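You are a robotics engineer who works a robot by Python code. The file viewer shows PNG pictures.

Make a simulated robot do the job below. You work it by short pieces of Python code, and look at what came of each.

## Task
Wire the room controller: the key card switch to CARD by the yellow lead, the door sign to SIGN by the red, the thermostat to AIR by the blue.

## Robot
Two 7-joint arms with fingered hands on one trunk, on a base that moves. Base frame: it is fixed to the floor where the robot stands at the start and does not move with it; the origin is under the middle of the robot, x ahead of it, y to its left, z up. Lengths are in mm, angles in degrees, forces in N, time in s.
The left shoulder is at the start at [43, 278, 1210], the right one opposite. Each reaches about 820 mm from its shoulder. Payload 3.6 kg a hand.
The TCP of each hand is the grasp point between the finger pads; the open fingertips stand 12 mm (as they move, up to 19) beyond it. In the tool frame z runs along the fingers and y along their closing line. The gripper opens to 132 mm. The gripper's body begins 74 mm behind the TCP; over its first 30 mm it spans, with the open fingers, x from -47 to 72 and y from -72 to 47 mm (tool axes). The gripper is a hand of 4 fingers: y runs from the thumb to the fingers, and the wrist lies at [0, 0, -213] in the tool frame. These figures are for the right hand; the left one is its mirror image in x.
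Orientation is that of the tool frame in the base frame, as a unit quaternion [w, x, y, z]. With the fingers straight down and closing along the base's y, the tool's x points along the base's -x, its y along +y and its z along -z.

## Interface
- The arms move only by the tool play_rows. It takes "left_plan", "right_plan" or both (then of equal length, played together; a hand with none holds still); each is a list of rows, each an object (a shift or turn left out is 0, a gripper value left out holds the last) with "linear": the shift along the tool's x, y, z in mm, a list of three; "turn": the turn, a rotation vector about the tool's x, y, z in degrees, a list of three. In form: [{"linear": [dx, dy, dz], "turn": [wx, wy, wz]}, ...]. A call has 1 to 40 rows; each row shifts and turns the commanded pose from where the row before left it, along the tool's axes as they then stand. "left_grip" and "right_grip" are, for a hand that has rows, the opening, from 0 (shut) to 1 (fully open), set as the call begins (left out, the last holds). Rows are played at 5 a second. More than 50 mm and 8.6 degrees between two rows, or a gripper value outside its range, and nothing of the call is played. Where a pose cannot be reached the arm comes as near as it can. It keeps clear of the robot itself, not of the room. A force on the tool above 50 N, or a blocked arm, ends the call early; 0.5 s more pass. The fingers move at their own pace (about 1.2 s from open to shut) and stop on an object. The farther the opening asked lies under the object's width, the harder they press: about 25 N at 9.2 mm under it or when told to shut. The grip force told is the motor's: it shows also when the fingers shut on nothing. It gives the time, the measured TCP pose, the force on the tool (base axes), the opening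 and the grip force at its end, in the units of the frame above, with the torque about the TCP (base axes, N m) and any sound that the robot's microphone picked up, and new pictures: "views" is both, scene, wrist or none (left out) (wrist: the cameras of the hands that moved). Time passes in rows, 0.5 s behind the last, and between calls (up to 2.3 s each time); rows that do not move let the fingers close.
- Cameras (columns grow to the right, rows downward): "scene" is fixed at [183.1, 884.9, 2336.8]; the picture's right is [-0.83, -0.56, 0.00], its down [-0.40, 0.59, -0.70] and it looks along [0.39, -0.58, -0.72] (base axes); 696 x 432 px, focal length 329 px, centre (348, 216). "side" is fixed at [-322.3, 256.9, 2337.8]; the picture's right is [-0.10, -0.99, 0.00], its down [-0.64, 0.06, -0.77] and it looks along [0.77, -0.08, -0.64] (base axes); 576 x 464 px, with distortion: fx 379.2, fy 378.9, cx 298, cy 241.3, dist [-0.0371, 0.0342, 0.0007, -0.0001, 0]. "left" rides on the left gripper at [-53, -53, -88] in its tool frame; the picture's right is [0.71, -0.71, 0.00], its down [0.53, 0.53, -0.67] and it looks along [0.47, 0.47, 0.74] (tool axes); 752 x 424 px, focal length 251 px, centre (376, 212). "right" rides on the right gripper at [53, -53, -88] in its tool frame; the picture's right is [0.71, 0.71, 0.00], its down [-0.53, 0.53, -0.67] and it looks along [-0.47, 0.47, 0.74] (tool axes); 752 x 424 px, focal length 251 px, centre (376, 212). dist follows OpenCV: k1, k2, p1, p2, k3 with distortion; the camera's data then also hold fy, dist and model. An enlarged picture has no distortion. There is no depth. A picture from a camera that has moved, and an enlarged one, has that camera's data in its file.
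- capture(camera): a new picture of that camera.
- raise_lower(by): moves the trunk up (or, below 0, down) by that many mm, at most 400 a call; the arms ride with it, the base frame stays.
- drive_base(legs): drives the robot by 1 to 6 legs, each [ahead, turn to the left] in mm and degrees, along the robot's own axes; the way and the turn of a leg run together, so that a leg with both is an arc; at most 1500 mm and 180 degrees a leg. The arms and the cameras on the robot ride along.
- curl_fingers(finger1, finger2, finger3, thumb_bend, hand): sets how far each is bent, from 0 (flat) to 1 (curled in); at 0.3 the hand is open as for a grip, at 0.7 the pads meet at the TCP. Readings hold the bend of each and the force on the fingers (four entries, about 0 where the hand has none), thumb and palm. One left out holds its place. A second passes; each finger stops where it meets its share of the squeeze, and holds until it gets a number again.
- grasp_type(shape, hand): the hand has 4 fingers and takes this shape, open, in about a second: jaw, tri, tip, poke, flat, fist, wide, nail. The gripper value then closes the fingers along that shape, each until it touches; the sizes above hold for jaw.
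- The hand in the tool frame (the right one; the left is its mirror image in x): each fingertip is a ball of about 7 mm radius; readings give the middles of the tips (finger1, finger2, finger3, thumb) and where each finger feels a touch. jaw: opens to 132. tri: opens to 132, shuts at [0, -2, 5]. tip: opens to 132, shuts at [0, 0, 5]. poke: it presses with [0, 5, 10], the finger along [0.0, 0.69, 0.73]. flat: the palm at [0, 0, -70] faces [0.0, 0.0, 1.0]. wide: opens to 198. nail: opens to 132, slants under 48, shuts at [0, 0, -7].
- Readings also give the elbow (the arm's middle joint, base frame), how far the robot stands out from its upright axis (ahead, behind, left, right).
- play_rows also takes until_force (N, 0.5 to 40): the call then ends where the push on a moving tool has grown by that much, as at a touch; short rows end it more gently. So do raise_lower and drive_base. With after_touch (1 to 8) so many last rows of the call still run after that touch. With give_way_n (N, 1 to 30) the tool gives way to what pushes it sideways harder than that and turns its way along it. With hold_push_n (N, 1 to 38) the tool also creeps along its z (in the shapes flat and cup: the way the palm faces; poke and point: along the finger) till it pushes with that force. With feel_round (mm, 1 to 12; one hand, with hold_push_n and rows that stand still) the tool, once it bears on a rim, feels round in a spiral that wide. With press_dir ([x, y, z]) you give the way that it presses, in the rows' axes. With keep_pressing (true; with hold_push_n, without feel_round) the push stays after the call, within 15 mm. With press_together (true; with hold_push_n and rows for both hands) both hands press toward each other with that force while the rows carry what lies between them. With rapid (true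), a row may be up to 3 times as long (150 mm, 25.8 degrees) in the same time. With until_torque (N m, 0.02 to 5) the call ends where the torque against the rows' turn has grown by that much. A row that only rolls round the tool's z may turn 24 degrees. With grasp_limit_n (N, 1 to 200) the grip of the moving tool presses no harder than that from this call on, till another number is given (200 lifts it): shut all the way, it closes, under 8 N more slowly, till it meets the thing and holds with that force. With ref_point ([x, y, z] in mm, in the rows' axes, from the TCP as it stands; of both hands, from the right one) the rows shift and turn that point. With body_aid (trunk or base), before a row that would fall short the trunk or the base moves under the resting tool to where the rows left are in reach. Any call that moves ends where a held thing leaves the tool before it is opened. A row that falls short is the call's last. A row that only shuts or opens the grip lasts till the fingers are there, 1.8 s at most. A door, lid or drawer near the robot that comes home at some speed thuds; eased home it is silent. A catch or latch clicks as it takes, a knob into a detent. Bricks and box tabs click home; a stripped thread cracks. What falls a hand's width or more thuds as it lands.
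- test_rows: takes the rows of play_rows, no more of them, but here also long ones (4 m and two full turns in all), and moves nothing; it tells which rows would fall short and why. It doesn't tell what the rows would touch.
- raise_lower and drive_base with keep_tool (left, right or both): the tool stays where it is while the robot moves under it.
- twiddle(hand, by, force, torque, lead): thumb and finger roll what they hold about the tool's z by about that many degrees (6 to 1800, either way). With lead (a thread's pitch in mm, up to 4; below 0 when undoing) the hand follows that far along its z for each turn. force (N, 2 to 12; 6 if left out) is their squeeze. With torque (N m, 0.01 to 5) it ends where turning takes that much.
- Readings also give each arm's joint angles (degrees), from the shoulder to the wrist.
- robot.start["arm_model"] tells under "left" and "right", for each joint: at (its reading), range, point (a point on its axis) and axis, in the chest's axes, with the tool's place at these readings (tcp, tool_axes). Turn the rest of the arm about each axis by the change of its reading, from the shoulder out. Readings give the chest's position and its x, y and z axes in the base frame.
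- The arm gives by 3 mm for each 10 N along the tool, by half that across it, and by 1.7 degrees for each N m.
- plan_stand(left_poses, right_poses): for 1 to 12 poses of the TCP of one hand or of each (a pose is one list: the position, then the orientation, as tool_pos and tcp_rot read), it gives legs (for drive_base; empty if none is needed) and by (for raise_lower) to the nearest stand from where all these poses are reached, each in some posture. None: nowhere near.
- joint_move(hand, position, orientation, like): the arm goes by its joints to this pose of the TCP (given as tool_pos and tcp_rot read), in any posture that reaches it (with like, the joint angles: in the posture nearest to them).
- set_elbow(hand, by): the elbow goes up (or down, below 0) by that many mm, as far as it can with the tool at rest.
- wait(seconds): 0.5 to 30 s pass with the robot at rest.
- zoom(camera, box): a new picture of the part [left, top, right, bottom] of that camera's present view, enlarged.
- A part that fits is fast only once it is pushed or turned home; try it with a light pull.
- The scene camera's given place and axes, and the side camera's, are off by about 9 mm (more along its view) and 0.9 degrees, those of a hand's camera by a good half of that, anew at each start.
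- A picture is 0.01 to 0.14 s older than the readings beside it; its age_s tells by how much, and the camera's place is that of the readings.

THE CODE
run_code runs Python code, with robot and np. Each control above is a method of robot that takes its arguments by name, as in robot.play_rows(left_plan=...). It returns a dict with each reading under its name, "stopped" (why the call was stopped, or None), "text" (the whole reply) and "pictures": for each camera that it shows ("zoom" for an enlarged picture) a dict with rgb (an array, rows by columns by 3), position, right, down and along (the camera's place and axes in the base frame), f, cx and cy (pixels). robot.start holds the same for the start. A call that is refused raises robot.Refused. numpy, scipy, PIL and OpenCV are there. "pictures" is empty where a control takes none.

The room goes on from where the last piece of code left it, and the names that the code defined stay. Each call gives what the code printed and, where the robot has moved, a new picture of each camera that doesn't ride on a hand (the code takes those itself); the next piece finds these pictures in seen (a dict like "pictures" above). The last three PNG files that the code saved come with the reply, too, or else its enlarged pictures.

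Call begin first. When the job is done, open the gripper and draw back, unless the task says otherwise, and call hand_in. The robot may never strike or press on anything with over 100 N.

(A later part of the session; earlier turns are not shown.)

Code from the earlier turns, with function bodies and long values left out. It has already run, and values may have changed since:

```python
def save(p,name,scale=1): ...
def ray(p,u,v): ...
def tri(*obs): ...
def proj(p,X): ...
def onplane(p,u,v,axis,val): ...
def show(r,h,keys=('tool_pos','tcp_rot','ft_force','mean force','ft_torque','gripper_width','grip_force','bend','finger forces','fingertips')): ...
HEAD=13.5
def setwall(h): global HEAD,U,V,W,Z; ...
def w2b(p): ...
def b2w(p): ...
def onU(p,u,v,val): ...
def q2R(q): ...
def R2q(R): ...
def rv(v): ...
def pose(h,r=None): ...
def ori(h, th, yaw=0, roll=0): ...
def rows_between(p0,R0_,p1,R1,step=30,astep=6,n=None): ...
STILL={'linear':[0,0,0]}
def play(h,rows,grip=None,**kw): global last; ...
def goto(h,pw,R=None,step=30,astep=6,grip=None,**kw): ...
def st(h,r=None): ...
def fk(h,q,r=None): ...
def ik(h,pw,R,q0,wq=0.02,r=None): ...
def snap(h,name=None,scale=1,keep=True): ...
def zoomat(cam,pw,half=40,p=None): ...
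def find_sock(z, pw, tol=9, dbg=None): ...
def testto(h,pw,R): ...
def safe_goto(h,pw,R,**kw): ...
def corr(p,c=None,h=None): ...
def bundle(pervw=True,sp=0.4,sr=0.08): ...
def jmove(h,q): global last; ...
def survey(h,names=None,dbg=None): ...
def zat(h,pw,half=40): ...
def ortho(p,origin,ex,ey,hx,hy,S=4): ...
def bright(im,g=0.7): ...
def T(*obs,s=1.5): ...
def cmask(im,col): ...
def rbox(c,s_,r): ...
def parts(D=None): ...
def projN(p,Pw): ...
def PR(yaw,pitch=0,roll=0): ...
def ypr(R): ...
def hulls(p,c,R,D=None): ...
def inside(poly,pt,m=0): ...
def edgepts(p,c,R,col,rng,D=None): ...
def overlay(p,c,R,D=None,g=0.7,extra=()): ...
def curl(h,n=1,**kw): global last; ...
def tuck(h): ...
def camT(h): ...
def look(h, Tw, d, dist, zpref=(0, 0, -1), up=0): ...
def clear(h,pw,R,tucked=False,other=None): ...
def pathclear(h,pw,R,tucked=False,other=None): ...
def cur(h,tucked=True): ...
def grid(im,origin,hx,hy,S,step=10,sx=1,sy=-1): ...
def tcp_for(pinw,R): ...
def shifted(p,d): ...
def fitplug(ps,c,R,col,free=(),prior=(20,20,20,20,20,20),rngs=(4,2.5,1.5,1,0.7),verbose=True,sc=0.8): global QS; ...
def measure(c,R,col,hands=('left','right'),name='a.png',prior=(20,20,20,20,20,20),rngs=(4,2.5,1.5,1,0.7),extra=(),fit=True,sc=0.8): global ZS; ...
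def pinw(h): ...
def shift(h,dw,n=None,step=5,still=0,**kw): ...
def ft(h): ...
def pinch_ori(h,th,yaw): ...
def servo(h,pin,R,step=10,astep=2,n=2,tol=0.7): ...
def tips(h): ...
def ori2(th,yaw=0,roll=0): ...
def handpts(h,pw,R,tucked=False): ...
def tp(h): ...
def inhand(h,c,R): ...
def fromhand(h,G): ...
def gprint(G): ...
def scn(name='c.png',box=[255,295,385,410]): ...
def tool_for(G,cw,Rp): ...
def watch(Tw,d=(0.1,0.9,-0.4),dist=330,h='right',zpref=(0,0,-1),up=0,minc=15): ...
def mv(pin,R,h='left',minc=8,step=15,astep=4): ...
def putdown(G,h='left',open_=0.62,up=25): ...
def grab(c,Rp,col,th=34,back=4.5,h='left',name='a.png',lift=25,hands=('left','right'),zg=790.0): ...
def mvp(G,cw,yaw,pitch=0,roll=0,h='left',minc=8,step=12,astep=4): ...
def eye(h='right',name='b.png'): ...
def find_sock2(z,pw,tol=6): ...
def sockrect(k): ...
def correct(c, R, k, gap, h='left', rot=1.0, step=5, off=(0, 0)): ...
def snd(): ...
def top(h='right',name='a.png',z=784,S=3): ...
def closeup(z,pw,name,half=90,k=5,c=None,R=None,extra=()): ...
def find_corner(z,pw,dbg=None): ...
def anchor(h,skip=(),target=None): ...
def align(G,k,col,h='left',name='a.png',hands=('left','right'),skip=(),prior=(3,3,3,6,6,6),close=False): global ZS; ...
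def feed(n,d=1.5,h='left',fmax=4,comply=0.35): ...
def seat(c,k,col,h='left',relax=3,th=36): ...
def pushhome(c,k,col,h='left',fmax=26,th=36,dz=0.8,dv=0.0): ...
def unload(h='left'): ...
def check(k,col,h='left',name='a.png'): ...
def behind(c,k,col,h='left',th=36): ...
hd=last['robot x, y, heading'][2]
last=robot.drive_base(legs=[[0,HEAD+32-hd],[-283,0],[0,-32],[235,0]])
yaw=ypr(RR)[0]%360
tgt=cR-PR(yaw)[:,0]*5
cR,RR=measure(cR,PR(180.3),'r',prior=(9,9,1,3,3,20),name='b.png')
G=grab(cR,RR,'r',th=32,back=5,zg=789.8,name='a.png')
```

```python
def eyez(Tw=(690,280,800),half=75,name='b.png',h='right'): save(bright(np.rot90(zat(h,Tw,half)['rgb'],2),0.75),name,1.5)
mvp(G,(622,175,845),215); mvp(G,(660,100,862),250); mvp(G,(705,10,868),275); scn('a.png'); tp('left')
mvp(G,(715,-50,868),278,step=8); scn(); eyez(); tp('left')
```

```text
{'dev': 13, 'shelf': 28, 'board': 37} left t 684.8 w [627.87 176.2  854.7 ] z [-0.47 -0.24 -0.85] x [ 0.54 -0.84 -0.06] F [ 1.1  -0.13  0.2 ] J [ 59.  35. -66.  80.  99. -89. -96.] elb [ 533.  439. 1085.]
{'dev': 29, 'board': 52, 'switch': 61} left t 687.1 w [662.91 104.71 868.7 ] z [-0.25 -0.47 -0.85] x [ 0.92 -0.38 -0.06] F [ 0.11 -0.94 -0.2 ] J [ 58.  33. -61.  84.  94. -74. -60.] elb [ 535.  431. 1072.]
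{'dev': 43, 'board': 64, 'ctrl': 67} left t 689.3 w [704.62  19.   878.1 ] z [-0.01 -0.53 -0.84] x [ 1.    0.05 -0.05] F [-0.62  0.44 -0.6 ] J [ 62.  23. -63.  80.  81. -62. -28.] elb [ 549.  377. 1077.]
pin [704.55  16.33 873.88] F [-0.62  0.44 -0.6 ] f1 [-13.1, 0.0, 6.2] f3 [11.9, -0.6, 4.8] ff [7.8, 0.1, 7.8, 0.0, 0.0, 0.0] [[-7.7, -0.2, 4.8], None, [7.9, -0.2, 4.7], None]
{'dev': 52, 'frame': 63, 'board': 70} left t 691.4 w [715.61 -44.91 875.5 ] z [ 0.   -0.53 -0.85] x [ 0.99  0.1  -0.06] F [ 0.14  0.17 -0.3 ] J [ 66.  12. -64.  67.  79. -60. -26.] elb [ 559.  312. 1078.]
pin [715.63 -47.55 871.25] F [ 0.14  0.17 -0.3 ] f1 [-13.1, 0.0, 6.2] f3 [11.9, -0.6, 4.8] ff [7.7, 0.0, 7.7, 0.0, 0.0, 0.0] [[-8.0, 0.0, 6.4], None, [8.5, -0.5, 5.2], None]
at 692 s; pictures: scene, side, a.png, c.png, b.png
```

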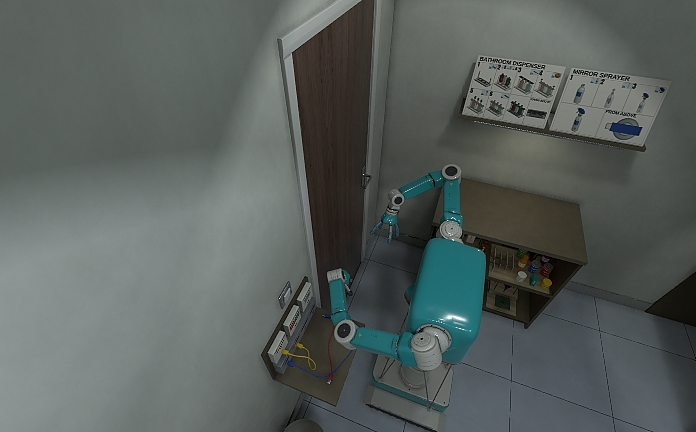

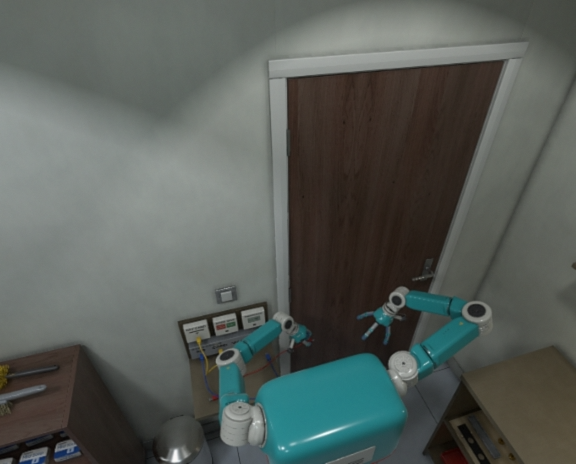

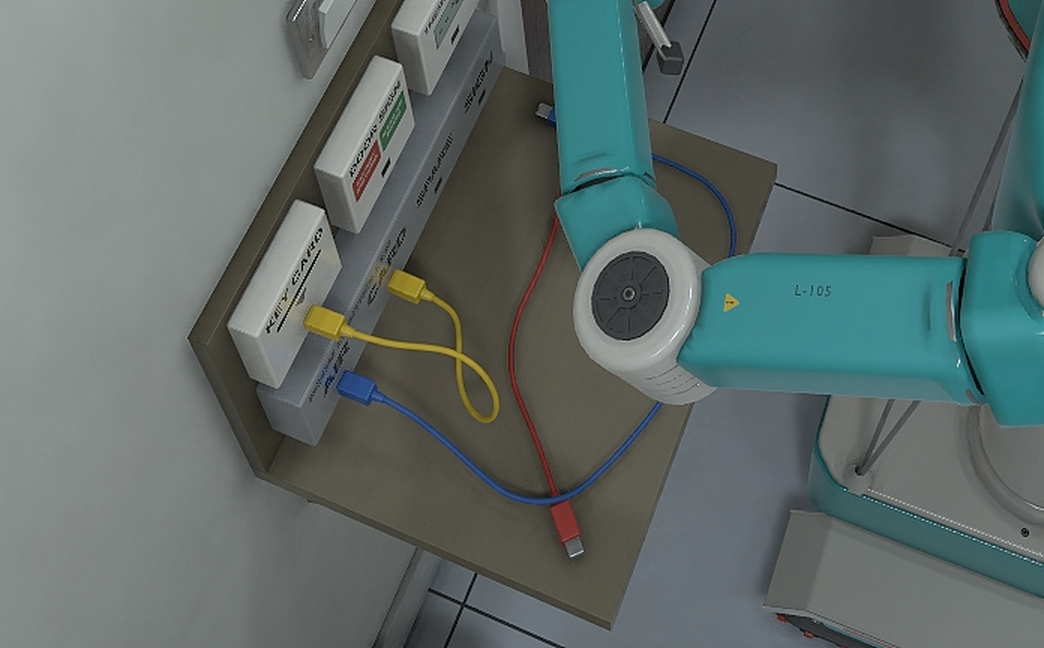

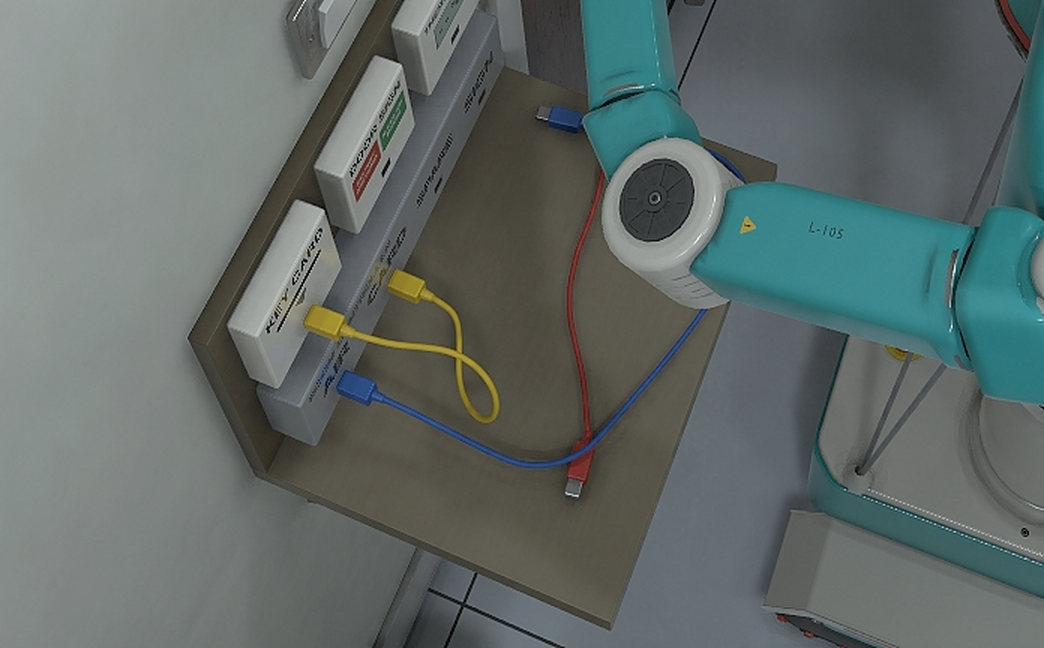

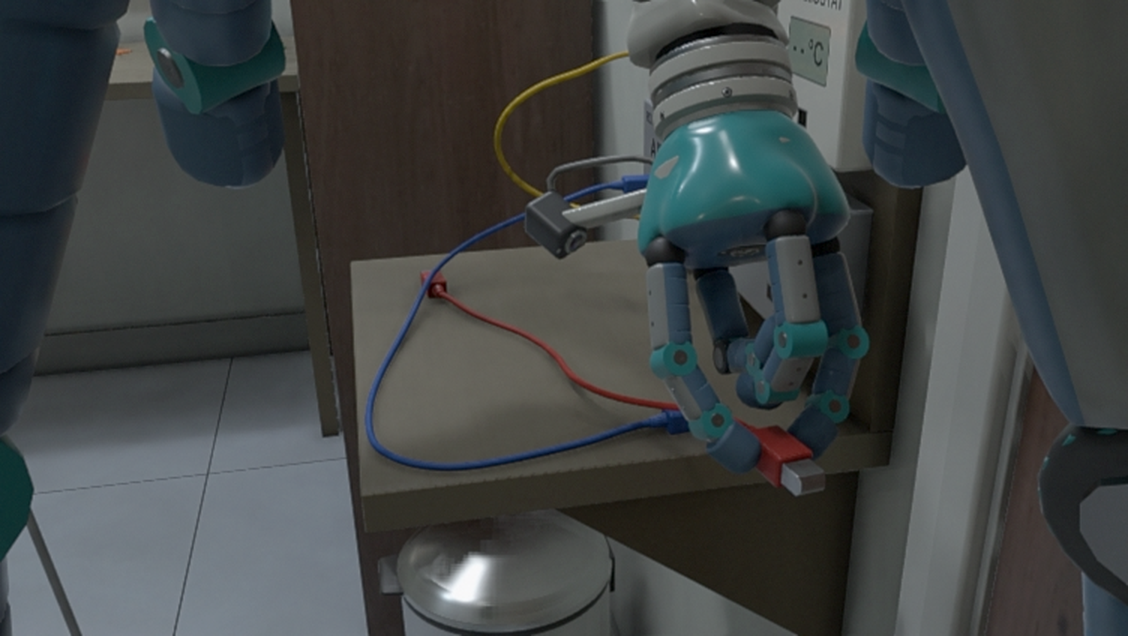

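```python
import inspect
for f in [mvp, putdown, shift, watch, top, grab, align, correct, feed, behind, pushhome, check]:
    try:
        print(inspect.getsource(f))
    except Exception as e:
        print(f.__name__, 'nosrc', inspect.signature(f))
st()
```

```text
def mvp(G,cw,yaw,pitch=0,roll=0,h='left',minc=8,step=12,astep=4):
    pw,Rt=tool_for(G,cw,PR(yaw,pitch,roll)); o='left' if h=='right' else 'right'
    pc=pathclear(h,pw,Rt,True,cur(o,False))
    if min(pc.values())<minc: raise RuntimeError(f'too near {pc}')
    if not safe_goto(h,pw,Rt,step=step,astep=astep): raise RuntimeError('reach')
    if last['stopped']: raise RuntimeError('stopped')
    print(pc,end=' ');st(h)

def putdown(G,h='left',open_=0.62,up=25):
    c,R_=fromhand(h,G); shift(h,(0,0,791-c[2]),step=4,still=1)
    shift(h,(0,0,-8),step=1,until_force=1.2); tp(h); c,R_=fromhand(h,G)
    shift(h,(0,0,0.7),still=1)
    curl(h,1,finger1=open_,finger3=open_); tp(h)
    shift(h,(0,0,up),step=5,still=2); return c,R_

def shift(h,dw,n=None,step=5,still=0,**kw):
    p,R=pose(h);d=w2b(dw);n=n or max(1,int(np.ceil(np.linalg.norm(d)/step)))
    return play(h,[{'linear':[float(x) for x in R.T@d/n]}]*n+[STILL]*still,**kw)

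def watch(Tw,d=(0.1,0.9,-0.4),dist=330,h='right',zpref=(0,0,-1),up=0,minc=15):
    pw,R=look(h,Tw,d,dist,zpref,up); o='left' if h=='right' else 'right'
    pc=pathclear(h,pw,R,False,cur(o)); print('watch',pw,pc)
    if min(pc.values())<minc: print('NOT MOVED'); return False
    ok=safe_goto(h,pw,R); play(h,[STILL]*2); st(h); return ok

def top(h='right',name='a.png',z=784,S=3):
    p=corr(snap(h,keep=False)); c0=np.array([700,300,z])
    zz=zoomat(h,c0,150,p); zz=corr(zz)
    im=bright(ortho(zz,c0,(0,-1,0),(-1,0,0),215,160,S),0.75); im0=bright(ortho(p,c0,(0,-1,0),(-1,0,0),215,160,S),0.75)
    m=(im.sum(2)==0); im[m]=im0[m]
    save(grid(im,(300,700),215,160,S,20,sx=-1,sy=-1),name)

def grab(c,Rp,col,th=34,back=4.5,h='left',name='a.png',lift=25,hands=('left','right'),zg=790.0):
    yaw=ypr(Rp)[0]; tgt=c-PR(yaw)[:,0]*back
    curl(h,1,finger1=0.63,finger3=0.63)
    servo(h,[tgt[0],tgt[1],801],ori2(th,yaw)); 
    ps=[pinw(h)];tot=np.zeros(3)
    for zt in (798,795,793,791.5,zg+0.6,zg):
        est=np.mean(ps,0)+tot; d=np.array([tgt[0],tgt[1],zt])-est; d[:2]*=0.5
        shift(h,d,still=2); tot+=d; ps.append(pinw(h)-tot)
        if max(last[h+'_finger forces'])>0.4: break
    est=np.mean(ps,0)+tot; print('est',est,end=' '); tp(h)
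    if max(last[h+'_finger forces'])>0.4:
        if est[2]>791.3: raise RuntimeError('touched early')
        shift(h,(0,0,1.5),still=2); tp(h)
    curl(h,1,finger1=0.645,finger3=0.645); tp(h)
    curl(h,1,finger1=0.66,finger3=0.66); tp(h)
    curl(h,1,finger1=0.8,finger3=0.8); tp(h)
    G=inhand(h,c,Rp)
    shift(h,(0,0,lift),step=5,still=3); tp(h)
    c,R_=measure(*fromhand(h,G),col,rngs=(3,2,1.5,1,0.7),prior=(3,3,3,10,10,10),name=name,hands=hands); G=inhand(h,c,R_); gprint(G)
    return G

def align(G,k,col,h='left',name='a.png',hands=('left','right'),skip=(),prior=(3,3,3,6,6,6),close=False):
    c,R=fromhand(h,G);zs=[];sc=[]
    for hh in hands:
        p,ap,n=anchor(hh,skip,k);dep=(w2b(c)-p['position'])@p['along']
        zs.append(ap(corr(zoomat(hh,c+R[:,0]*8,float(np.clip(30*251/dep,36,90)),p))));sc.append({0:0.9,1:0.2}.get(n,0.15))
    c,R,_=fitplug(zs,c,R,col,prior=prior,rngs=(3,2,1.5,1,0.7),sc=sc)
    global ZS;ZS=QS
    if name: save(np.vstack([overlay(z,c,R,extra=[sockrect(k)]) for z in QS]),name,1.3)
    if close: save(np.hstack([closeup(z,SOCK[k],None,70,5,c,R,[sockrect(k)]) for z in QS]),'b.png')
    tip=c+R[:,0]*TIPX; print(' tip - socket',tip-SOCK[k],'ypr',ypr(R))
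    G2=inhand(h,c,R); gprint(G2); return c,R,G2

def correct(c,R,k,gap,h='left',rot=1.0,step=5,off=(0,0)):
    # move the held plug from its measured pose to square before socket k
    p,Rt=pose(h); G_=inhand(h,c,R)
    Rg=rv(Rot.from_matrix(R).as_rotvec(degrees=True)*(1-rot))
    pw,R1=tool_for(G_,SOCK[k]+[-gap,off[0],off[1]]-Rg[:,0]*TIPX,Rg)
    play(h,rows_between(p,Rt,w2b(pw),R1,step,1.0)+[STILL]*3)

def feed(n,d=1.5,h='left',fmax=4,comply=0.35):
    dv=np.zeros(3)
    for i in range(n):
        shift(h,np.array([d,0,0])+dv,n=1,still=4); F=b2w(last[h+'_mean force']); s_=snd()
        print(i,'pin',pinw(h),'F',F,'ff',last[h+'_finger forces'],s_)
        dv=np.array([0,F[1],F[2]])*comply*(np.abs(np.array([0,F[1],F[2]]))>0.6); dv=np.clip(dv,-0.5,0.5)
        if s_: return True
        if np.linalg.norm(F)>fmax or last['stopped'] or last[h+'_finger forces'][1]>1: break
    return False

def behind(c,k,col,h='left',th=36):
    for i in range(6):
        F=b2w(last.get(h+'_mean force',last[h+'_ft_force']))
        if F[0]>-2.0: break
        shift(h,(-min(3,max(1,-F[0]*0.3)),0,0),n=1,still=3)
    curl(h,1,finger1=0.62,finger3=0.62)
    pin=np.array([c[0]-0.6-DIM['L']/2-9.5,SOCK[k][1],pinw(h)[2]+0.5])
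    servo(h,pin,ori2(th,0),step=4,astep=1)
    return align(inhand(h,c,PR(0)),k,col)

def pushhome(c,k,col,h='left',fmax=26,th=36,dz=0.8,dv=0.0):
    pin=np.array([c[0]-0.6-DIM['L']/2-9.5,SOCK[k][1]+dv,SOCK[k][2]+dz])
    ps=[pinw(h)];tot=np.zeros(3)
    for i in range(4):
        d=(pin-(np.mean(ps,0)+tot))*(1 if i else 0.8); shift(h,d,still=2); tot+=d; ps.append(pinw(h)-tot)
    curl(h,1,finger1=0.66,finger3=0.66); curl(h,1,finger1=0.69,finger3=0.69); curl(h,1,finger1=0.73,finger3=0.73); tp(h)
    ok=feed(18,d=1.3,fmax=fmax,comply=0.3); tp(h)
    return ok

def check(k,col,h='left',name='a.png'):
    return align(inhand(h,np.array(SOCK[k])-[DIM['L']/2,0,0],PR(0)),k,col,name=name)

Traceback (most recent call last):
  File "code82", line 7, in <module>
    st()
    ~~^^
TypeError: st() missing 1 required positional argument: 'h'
at 692 s; pictures: none, as the robot has not moved
```

```python
st('left'); st('right')
top(name='a.png'); eye(name='b.png'); scn('c.png')
```

```text
left t 691.4 w [715.61 -44.91 875.5 ] z [ 0.   -0.53 -0.85] x [ 0.99  0.1  -0.06] F [ 0.14  0.17 -0.3 ] J [ 66.  12. -64.  67.  79. -60. -26.] elb [ 559.  312. 1078.]
right t 691.4 w [ 585.7  -288.75 1028.1 ] z [ 0.08  0.39 -0.92] x [-0.84 -0.48 -0.28] F [-0.73 -0.56  0.  ] J [  96.  103. -103.  128.  116.  -54.  -90.] elb [ 337. -527. 1309.]
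at 692 s; pictures: a.png, b.png, c.png
```

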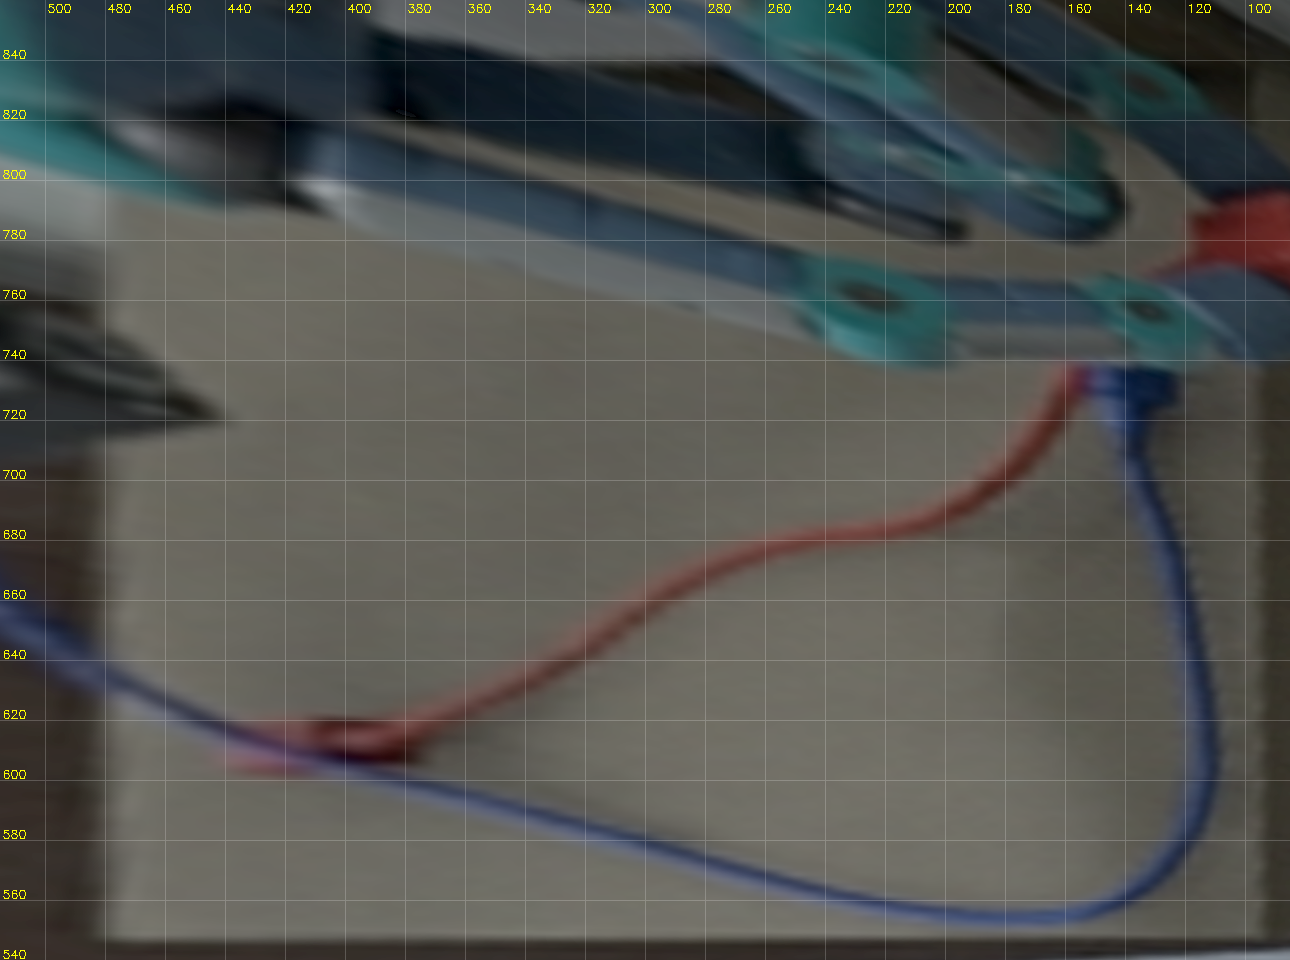

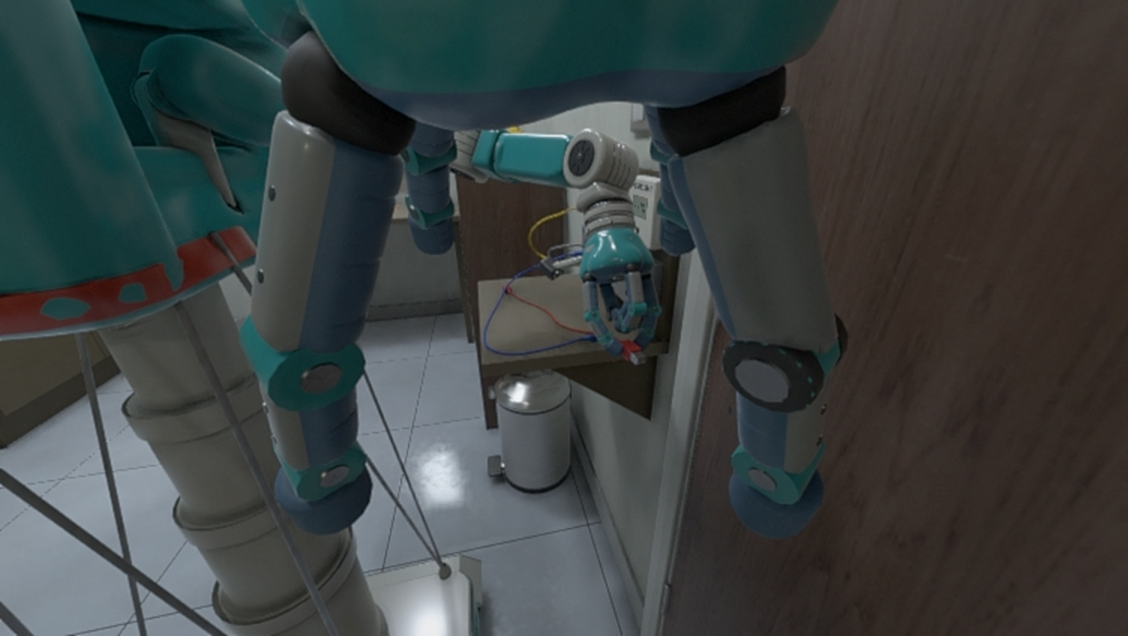

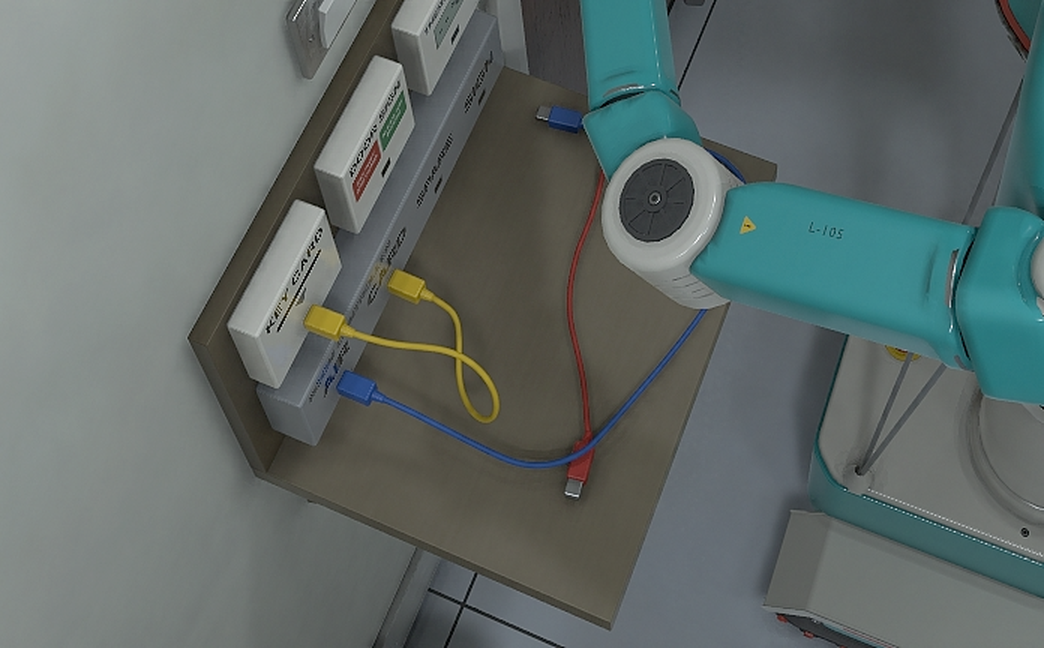

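```python
print(fromhand('left',G)[0])
mvp(G,(725,-115,865),278,step=6)
play('left',[STILL]*3); tp('left')
scn('c.png'); eyez((680,250,790),75,'b.png')
```

```text
[715.74 -51.12 866.93]
{'frame': 53, 'dev': 59, 'wall': 68} left t 694.3 w [ 724.8 -107.2  875.2] z [ 0.   -0.53 -0.85] x [ 0.99  0.1  -0.06] F [-0.28  1.08 -1.3 ] J [ 71.  -2. -62.  47.  81. -59. -32.] elb [ 546.  232. 1095.]
pin [ 724.62 -109.81  870.86] F [-0.1  -0.02 -0.32] f1 [-13.1, 0.0, 6.2] f3 [11.9, -0.6, 4.8] ff [7.6, 0.0, 7.8, 0.0, 0.0, 0.0] [[-7.6, -0.4, 5.7], None, [7.3, -0.4, 4.8], None]
at 695 s; pictures: scene, side, c.png, b.png
```

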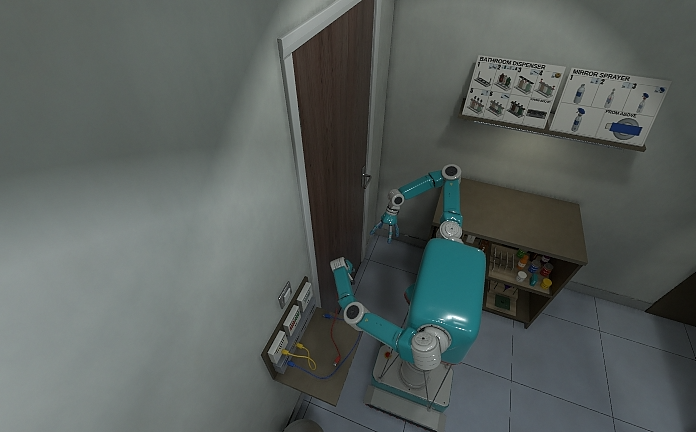

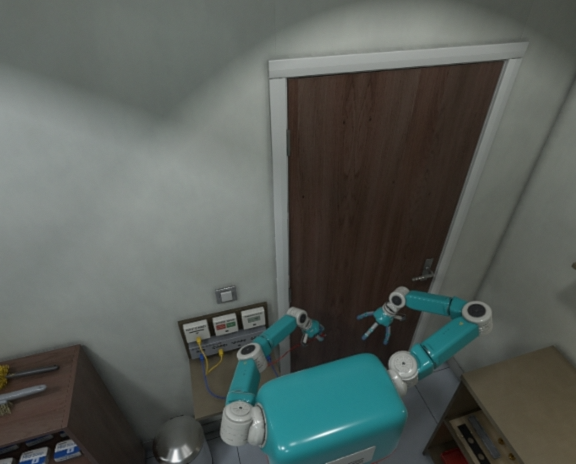

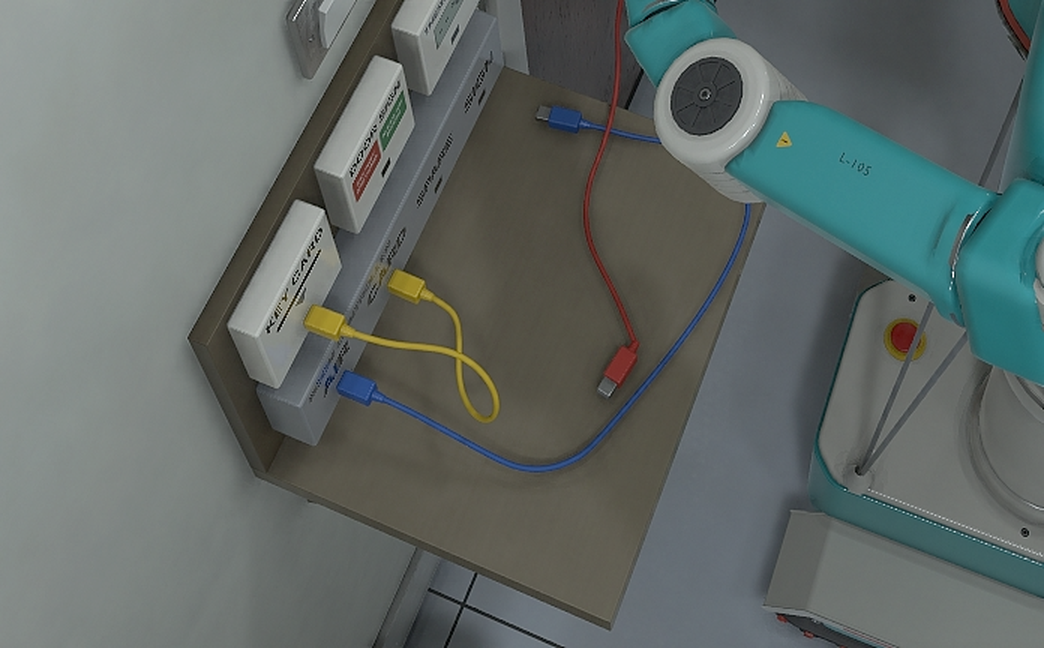

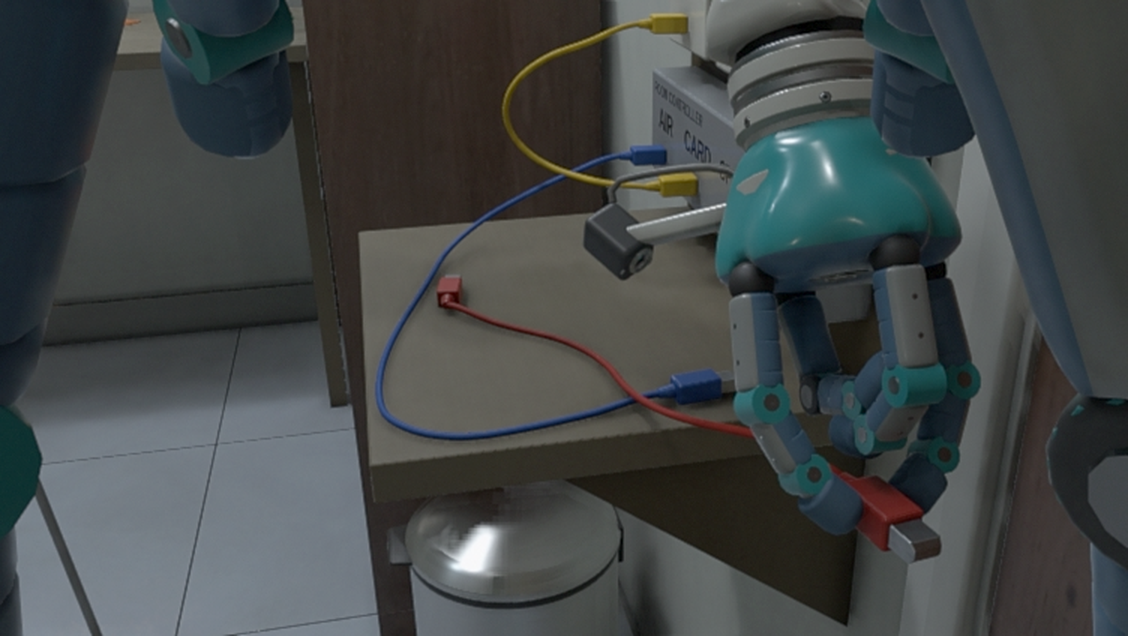

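```python
mvp(G,(725,-140,872),285,step=6)
mvp(G,(725,-100,872),315,step=6,astep=2)
mvp(G,(730,-30,870),335,step=6,astep=2)
play('left',[STILL]*3); tp('left')
scn('c.png'); eyez((680,200,800),90,'b.png')
```

```text
{'frame': 53, 'wall': 68, 'dev': 91} left t 696.3 w [ 724.35 -135.13  879.8 ] z [ 0.07 -0.52 -0.85] x [ 0.97  0.22 -0.05] F [-0.24 -0.15 -0.8 ] J [ 74.  -5. -65.  45.  79. -55. -21.] elb [ 546.  211. 1103.]
{'frame': 68, 'wall': 72, 'dev': 124} left t 699.7 w [721.55 -94.65 881.8 ] z [ 0.32 -0.42 -0.85] x [ 0.73  0.68 -0.06] F [-0.11 -1.   -0.3 ] J [ 70.   5. -71.  71.  52. -58.  34.] elb [ 555.  264. 1087.]
{'frame': 83, 'wall': 92, 'ctrl': 112} left t 702.5 w [726.15 -26.71 877.3 ] z [ 0.45 -0.28 -0.85] x [ 0.45  0.89 -0.05] F [ 0.52 -0.42 -0.7 ] J [ 65.  12. -71.  84.  39. -69.  59.] elb [ 556.  312. 1075.]
pin [728.32 -28.4  872.85] F [-0.02 -0.11 -0.04] f1 [-13.1, 0.0, 6.2] f3 [11.9, -0.6, 4.8] ff [7.7, 0.0, 7.8, 0.1, 0.0, 0.0] [[-8.2, -0.2, 6.1], None, [7.9, 0.5, 5.2], None]
at 703 s; pictures: scene, side, c.png, b.png
```

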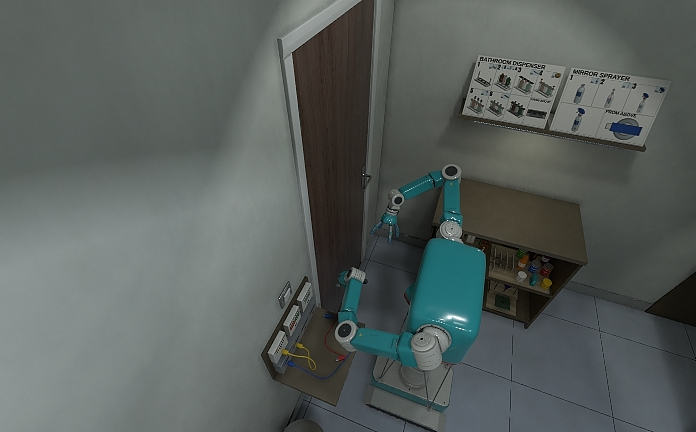

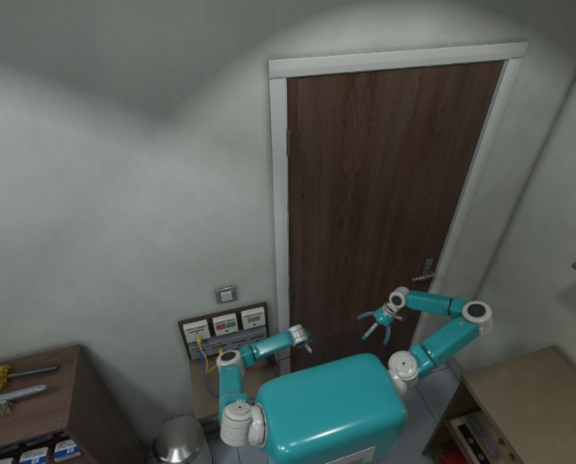

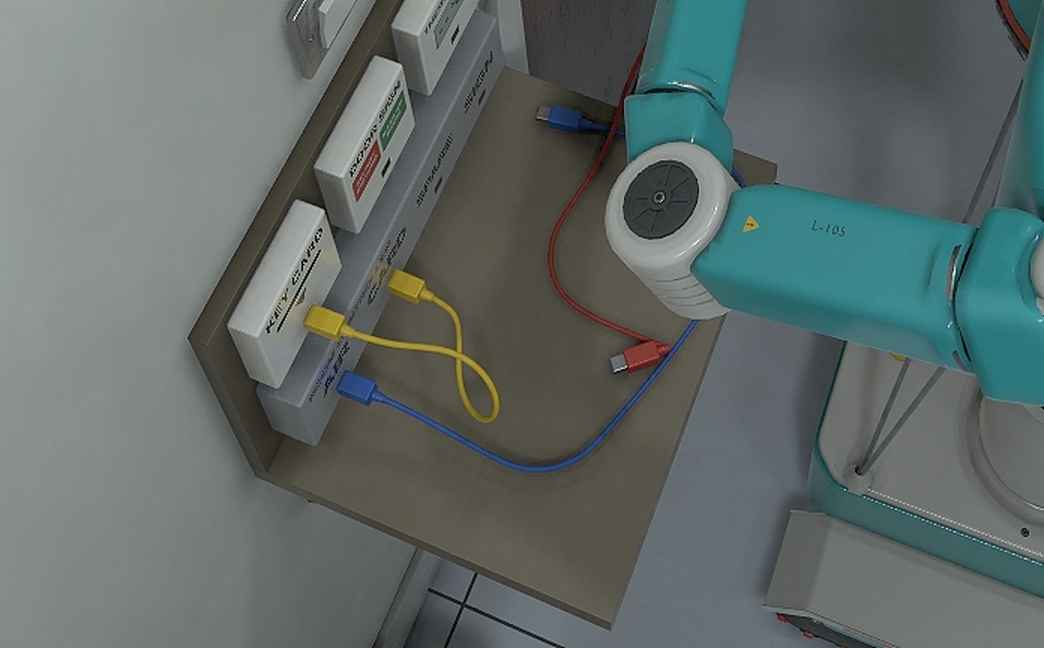

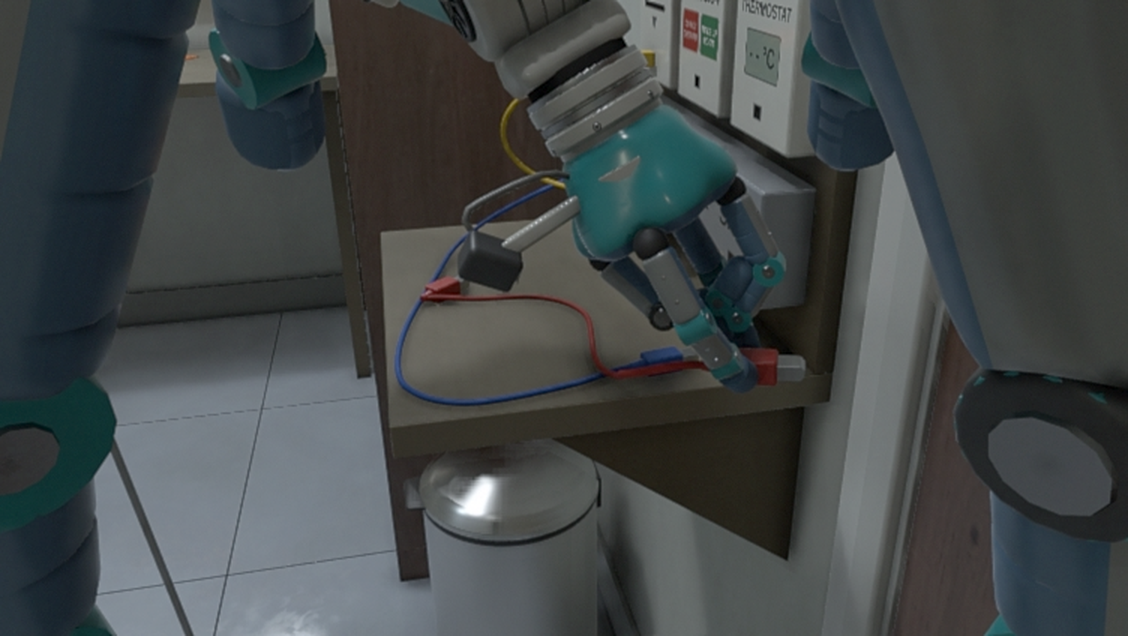

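```python
mvp(G,(745,0,880),355,step=6,astep=2)
mvp(G,(745,40,880),360,step=6,astep=2)
play('left',[STILL]*3); tp('left')
scn('c.png'); eyez((680,200,800),90,'b.png'); top(name='a.png')
```

```text
{'frame': 77, 'wall': 92, 'ctrl': 92} left t 705.7 w [736.42   1.77 888.8 ] z [ 0.51 -0.11 -0.85] x [ 0.12  0.99 -0.06] F [ 0.57 -0.22  0.  ] J [ 65.  11. -69.  84.  34. -80.  76.] elb [ 555.  307. 1075.]
{'ctrl': 72, 'frame': 77, 'dev': 85} left t 707.5 w [739.7   41.06 888.1 ] z [ 0.53 -0.07 -0.85] x [ 0.04  1.   -0.06] F [ 0.73  0.05 -0.4 ] J [ 63.  16. -68.  90.  32. -83.  80.] elb [ 551.  336. 1068.]
pin [742.44  40.78 883.96] F [ 0.16 -0.14 -0.05] f1 [-13.1, 0.0, 6.2] f3 [11.9, -0.6, 4.8] ff [7.8, 0.0, 7.7, 0.0, 0.0, 0.0] [[-8.2, -1.1, 5.9], None, [8.6, -0.1, 5.2], None]
at 708 s; pictures: scene, side, c.png, b.png, a.png
```

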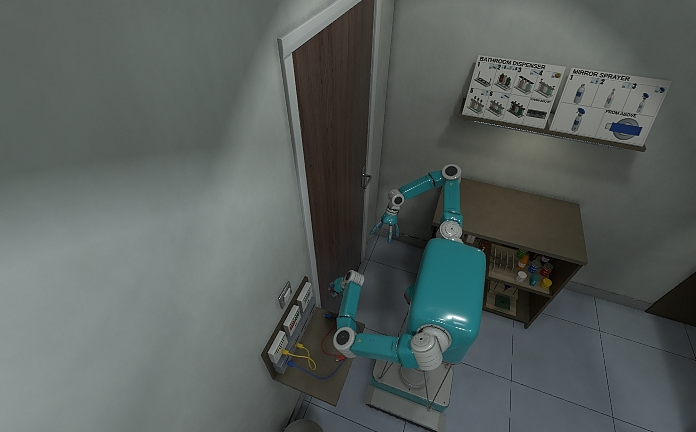

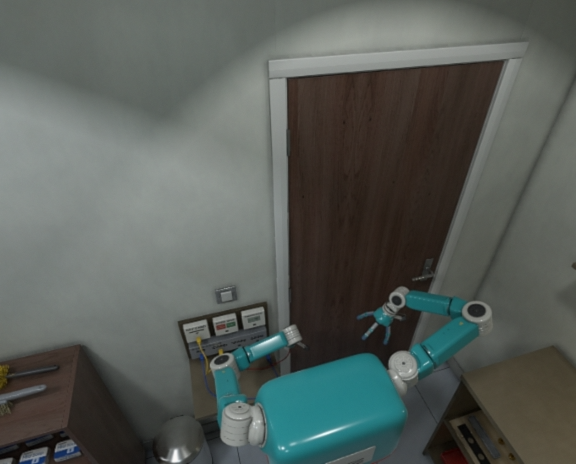

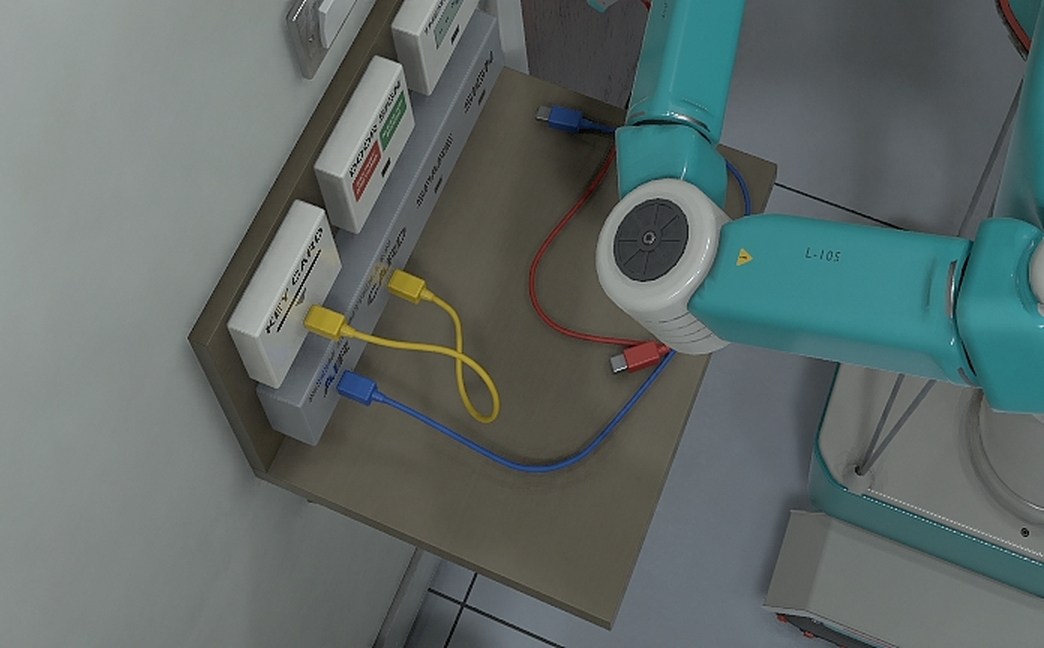

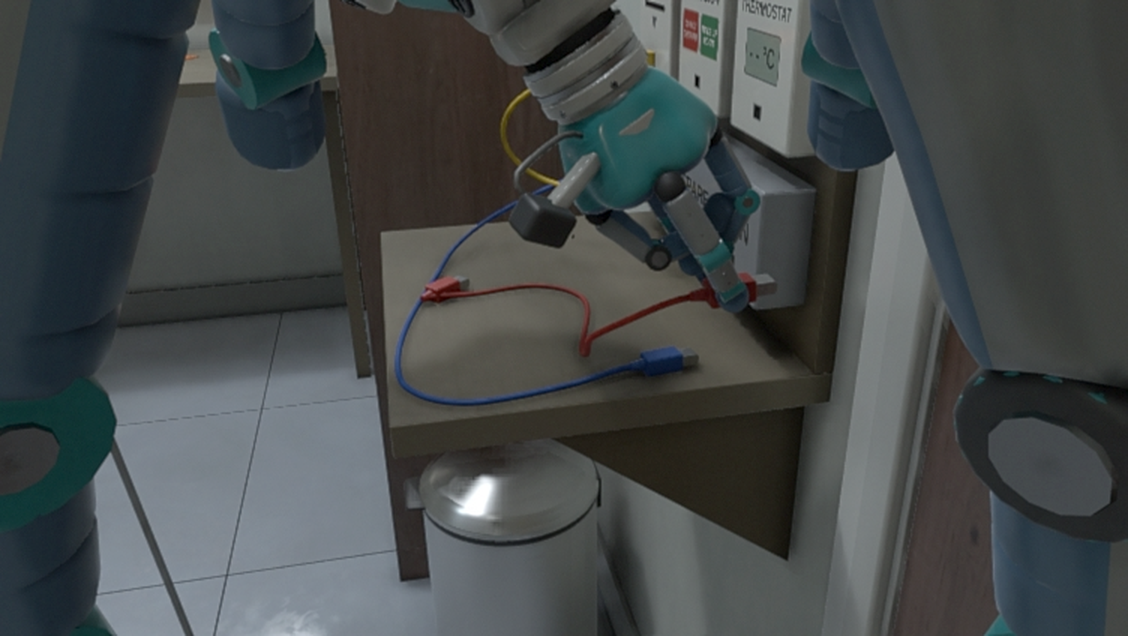

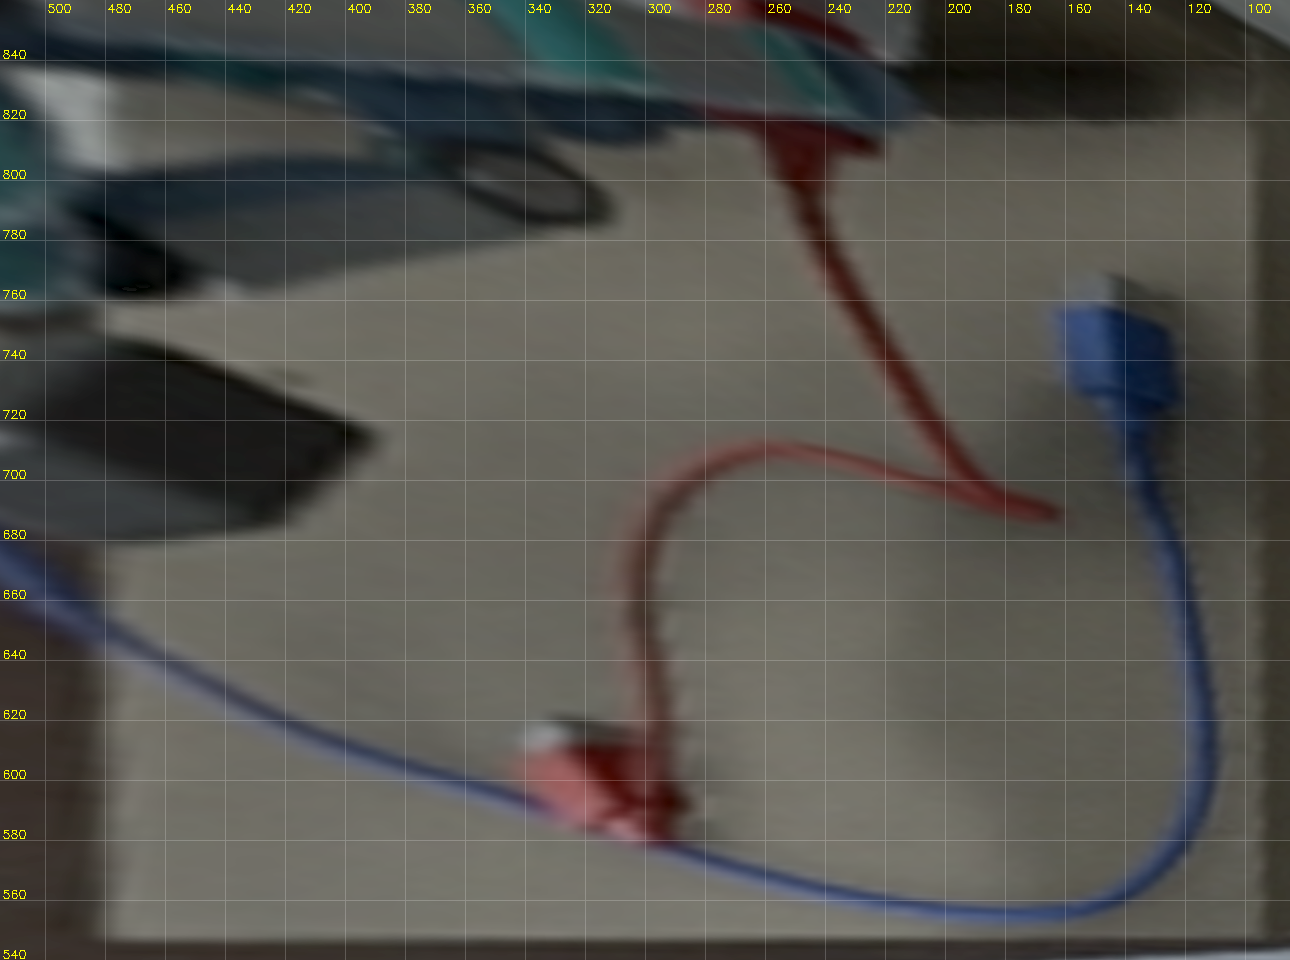

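```python
mvp(G,(730,80,950),360,pitch=15,step=8,astep=2)
mvp(G,(710,130,1030),360,pitch=30,step=8,astep=2)
play('left',[STILL]*3); tp('left')
scn('c.png'); eyez((660,220,880),110,'b.png')
```

```text
{'ctrl': 71, 'frame': 76, 'dev': 81} left t 710.8 w [720.97  81.15 957.2 ] z [ 0.73 -0.07 -0.68] x [ 0.05  1.   -0.05] F [0.59 0.38 0.1 ] J [ 63.  25. -69. 111.  20. -92.  87.] elb [ 552.  384. 1080.]
{'dev': 83, 'ctrl': 87, 'frame': 102} left t 713.6 w [ 700.78  128.82 1034.1 ] z [ 0.88 -0.07 -0.47] x [ 0.07  1.   -0.02] F [ 0.5   0.92 -1.  ] J [  65.   35.  -71.  130.   10. -100.   90.] elb [ 548.  434. 1114.]
pin [ 705.19  128.07 1031.84] F [-0.02  0.02  0.17] f1 [-13.1, 0.0, 6.2] f3 [11.9, -0.6, 4.8] ff [7.8, 0.0, 7.8, 0.0, 0.0, 0.0] [[-8.2, 0.1, 5.5], None, [7.8, 0.4, 3.8], None]
at 714 s; pictures: scene, side, c.png, b.png
```

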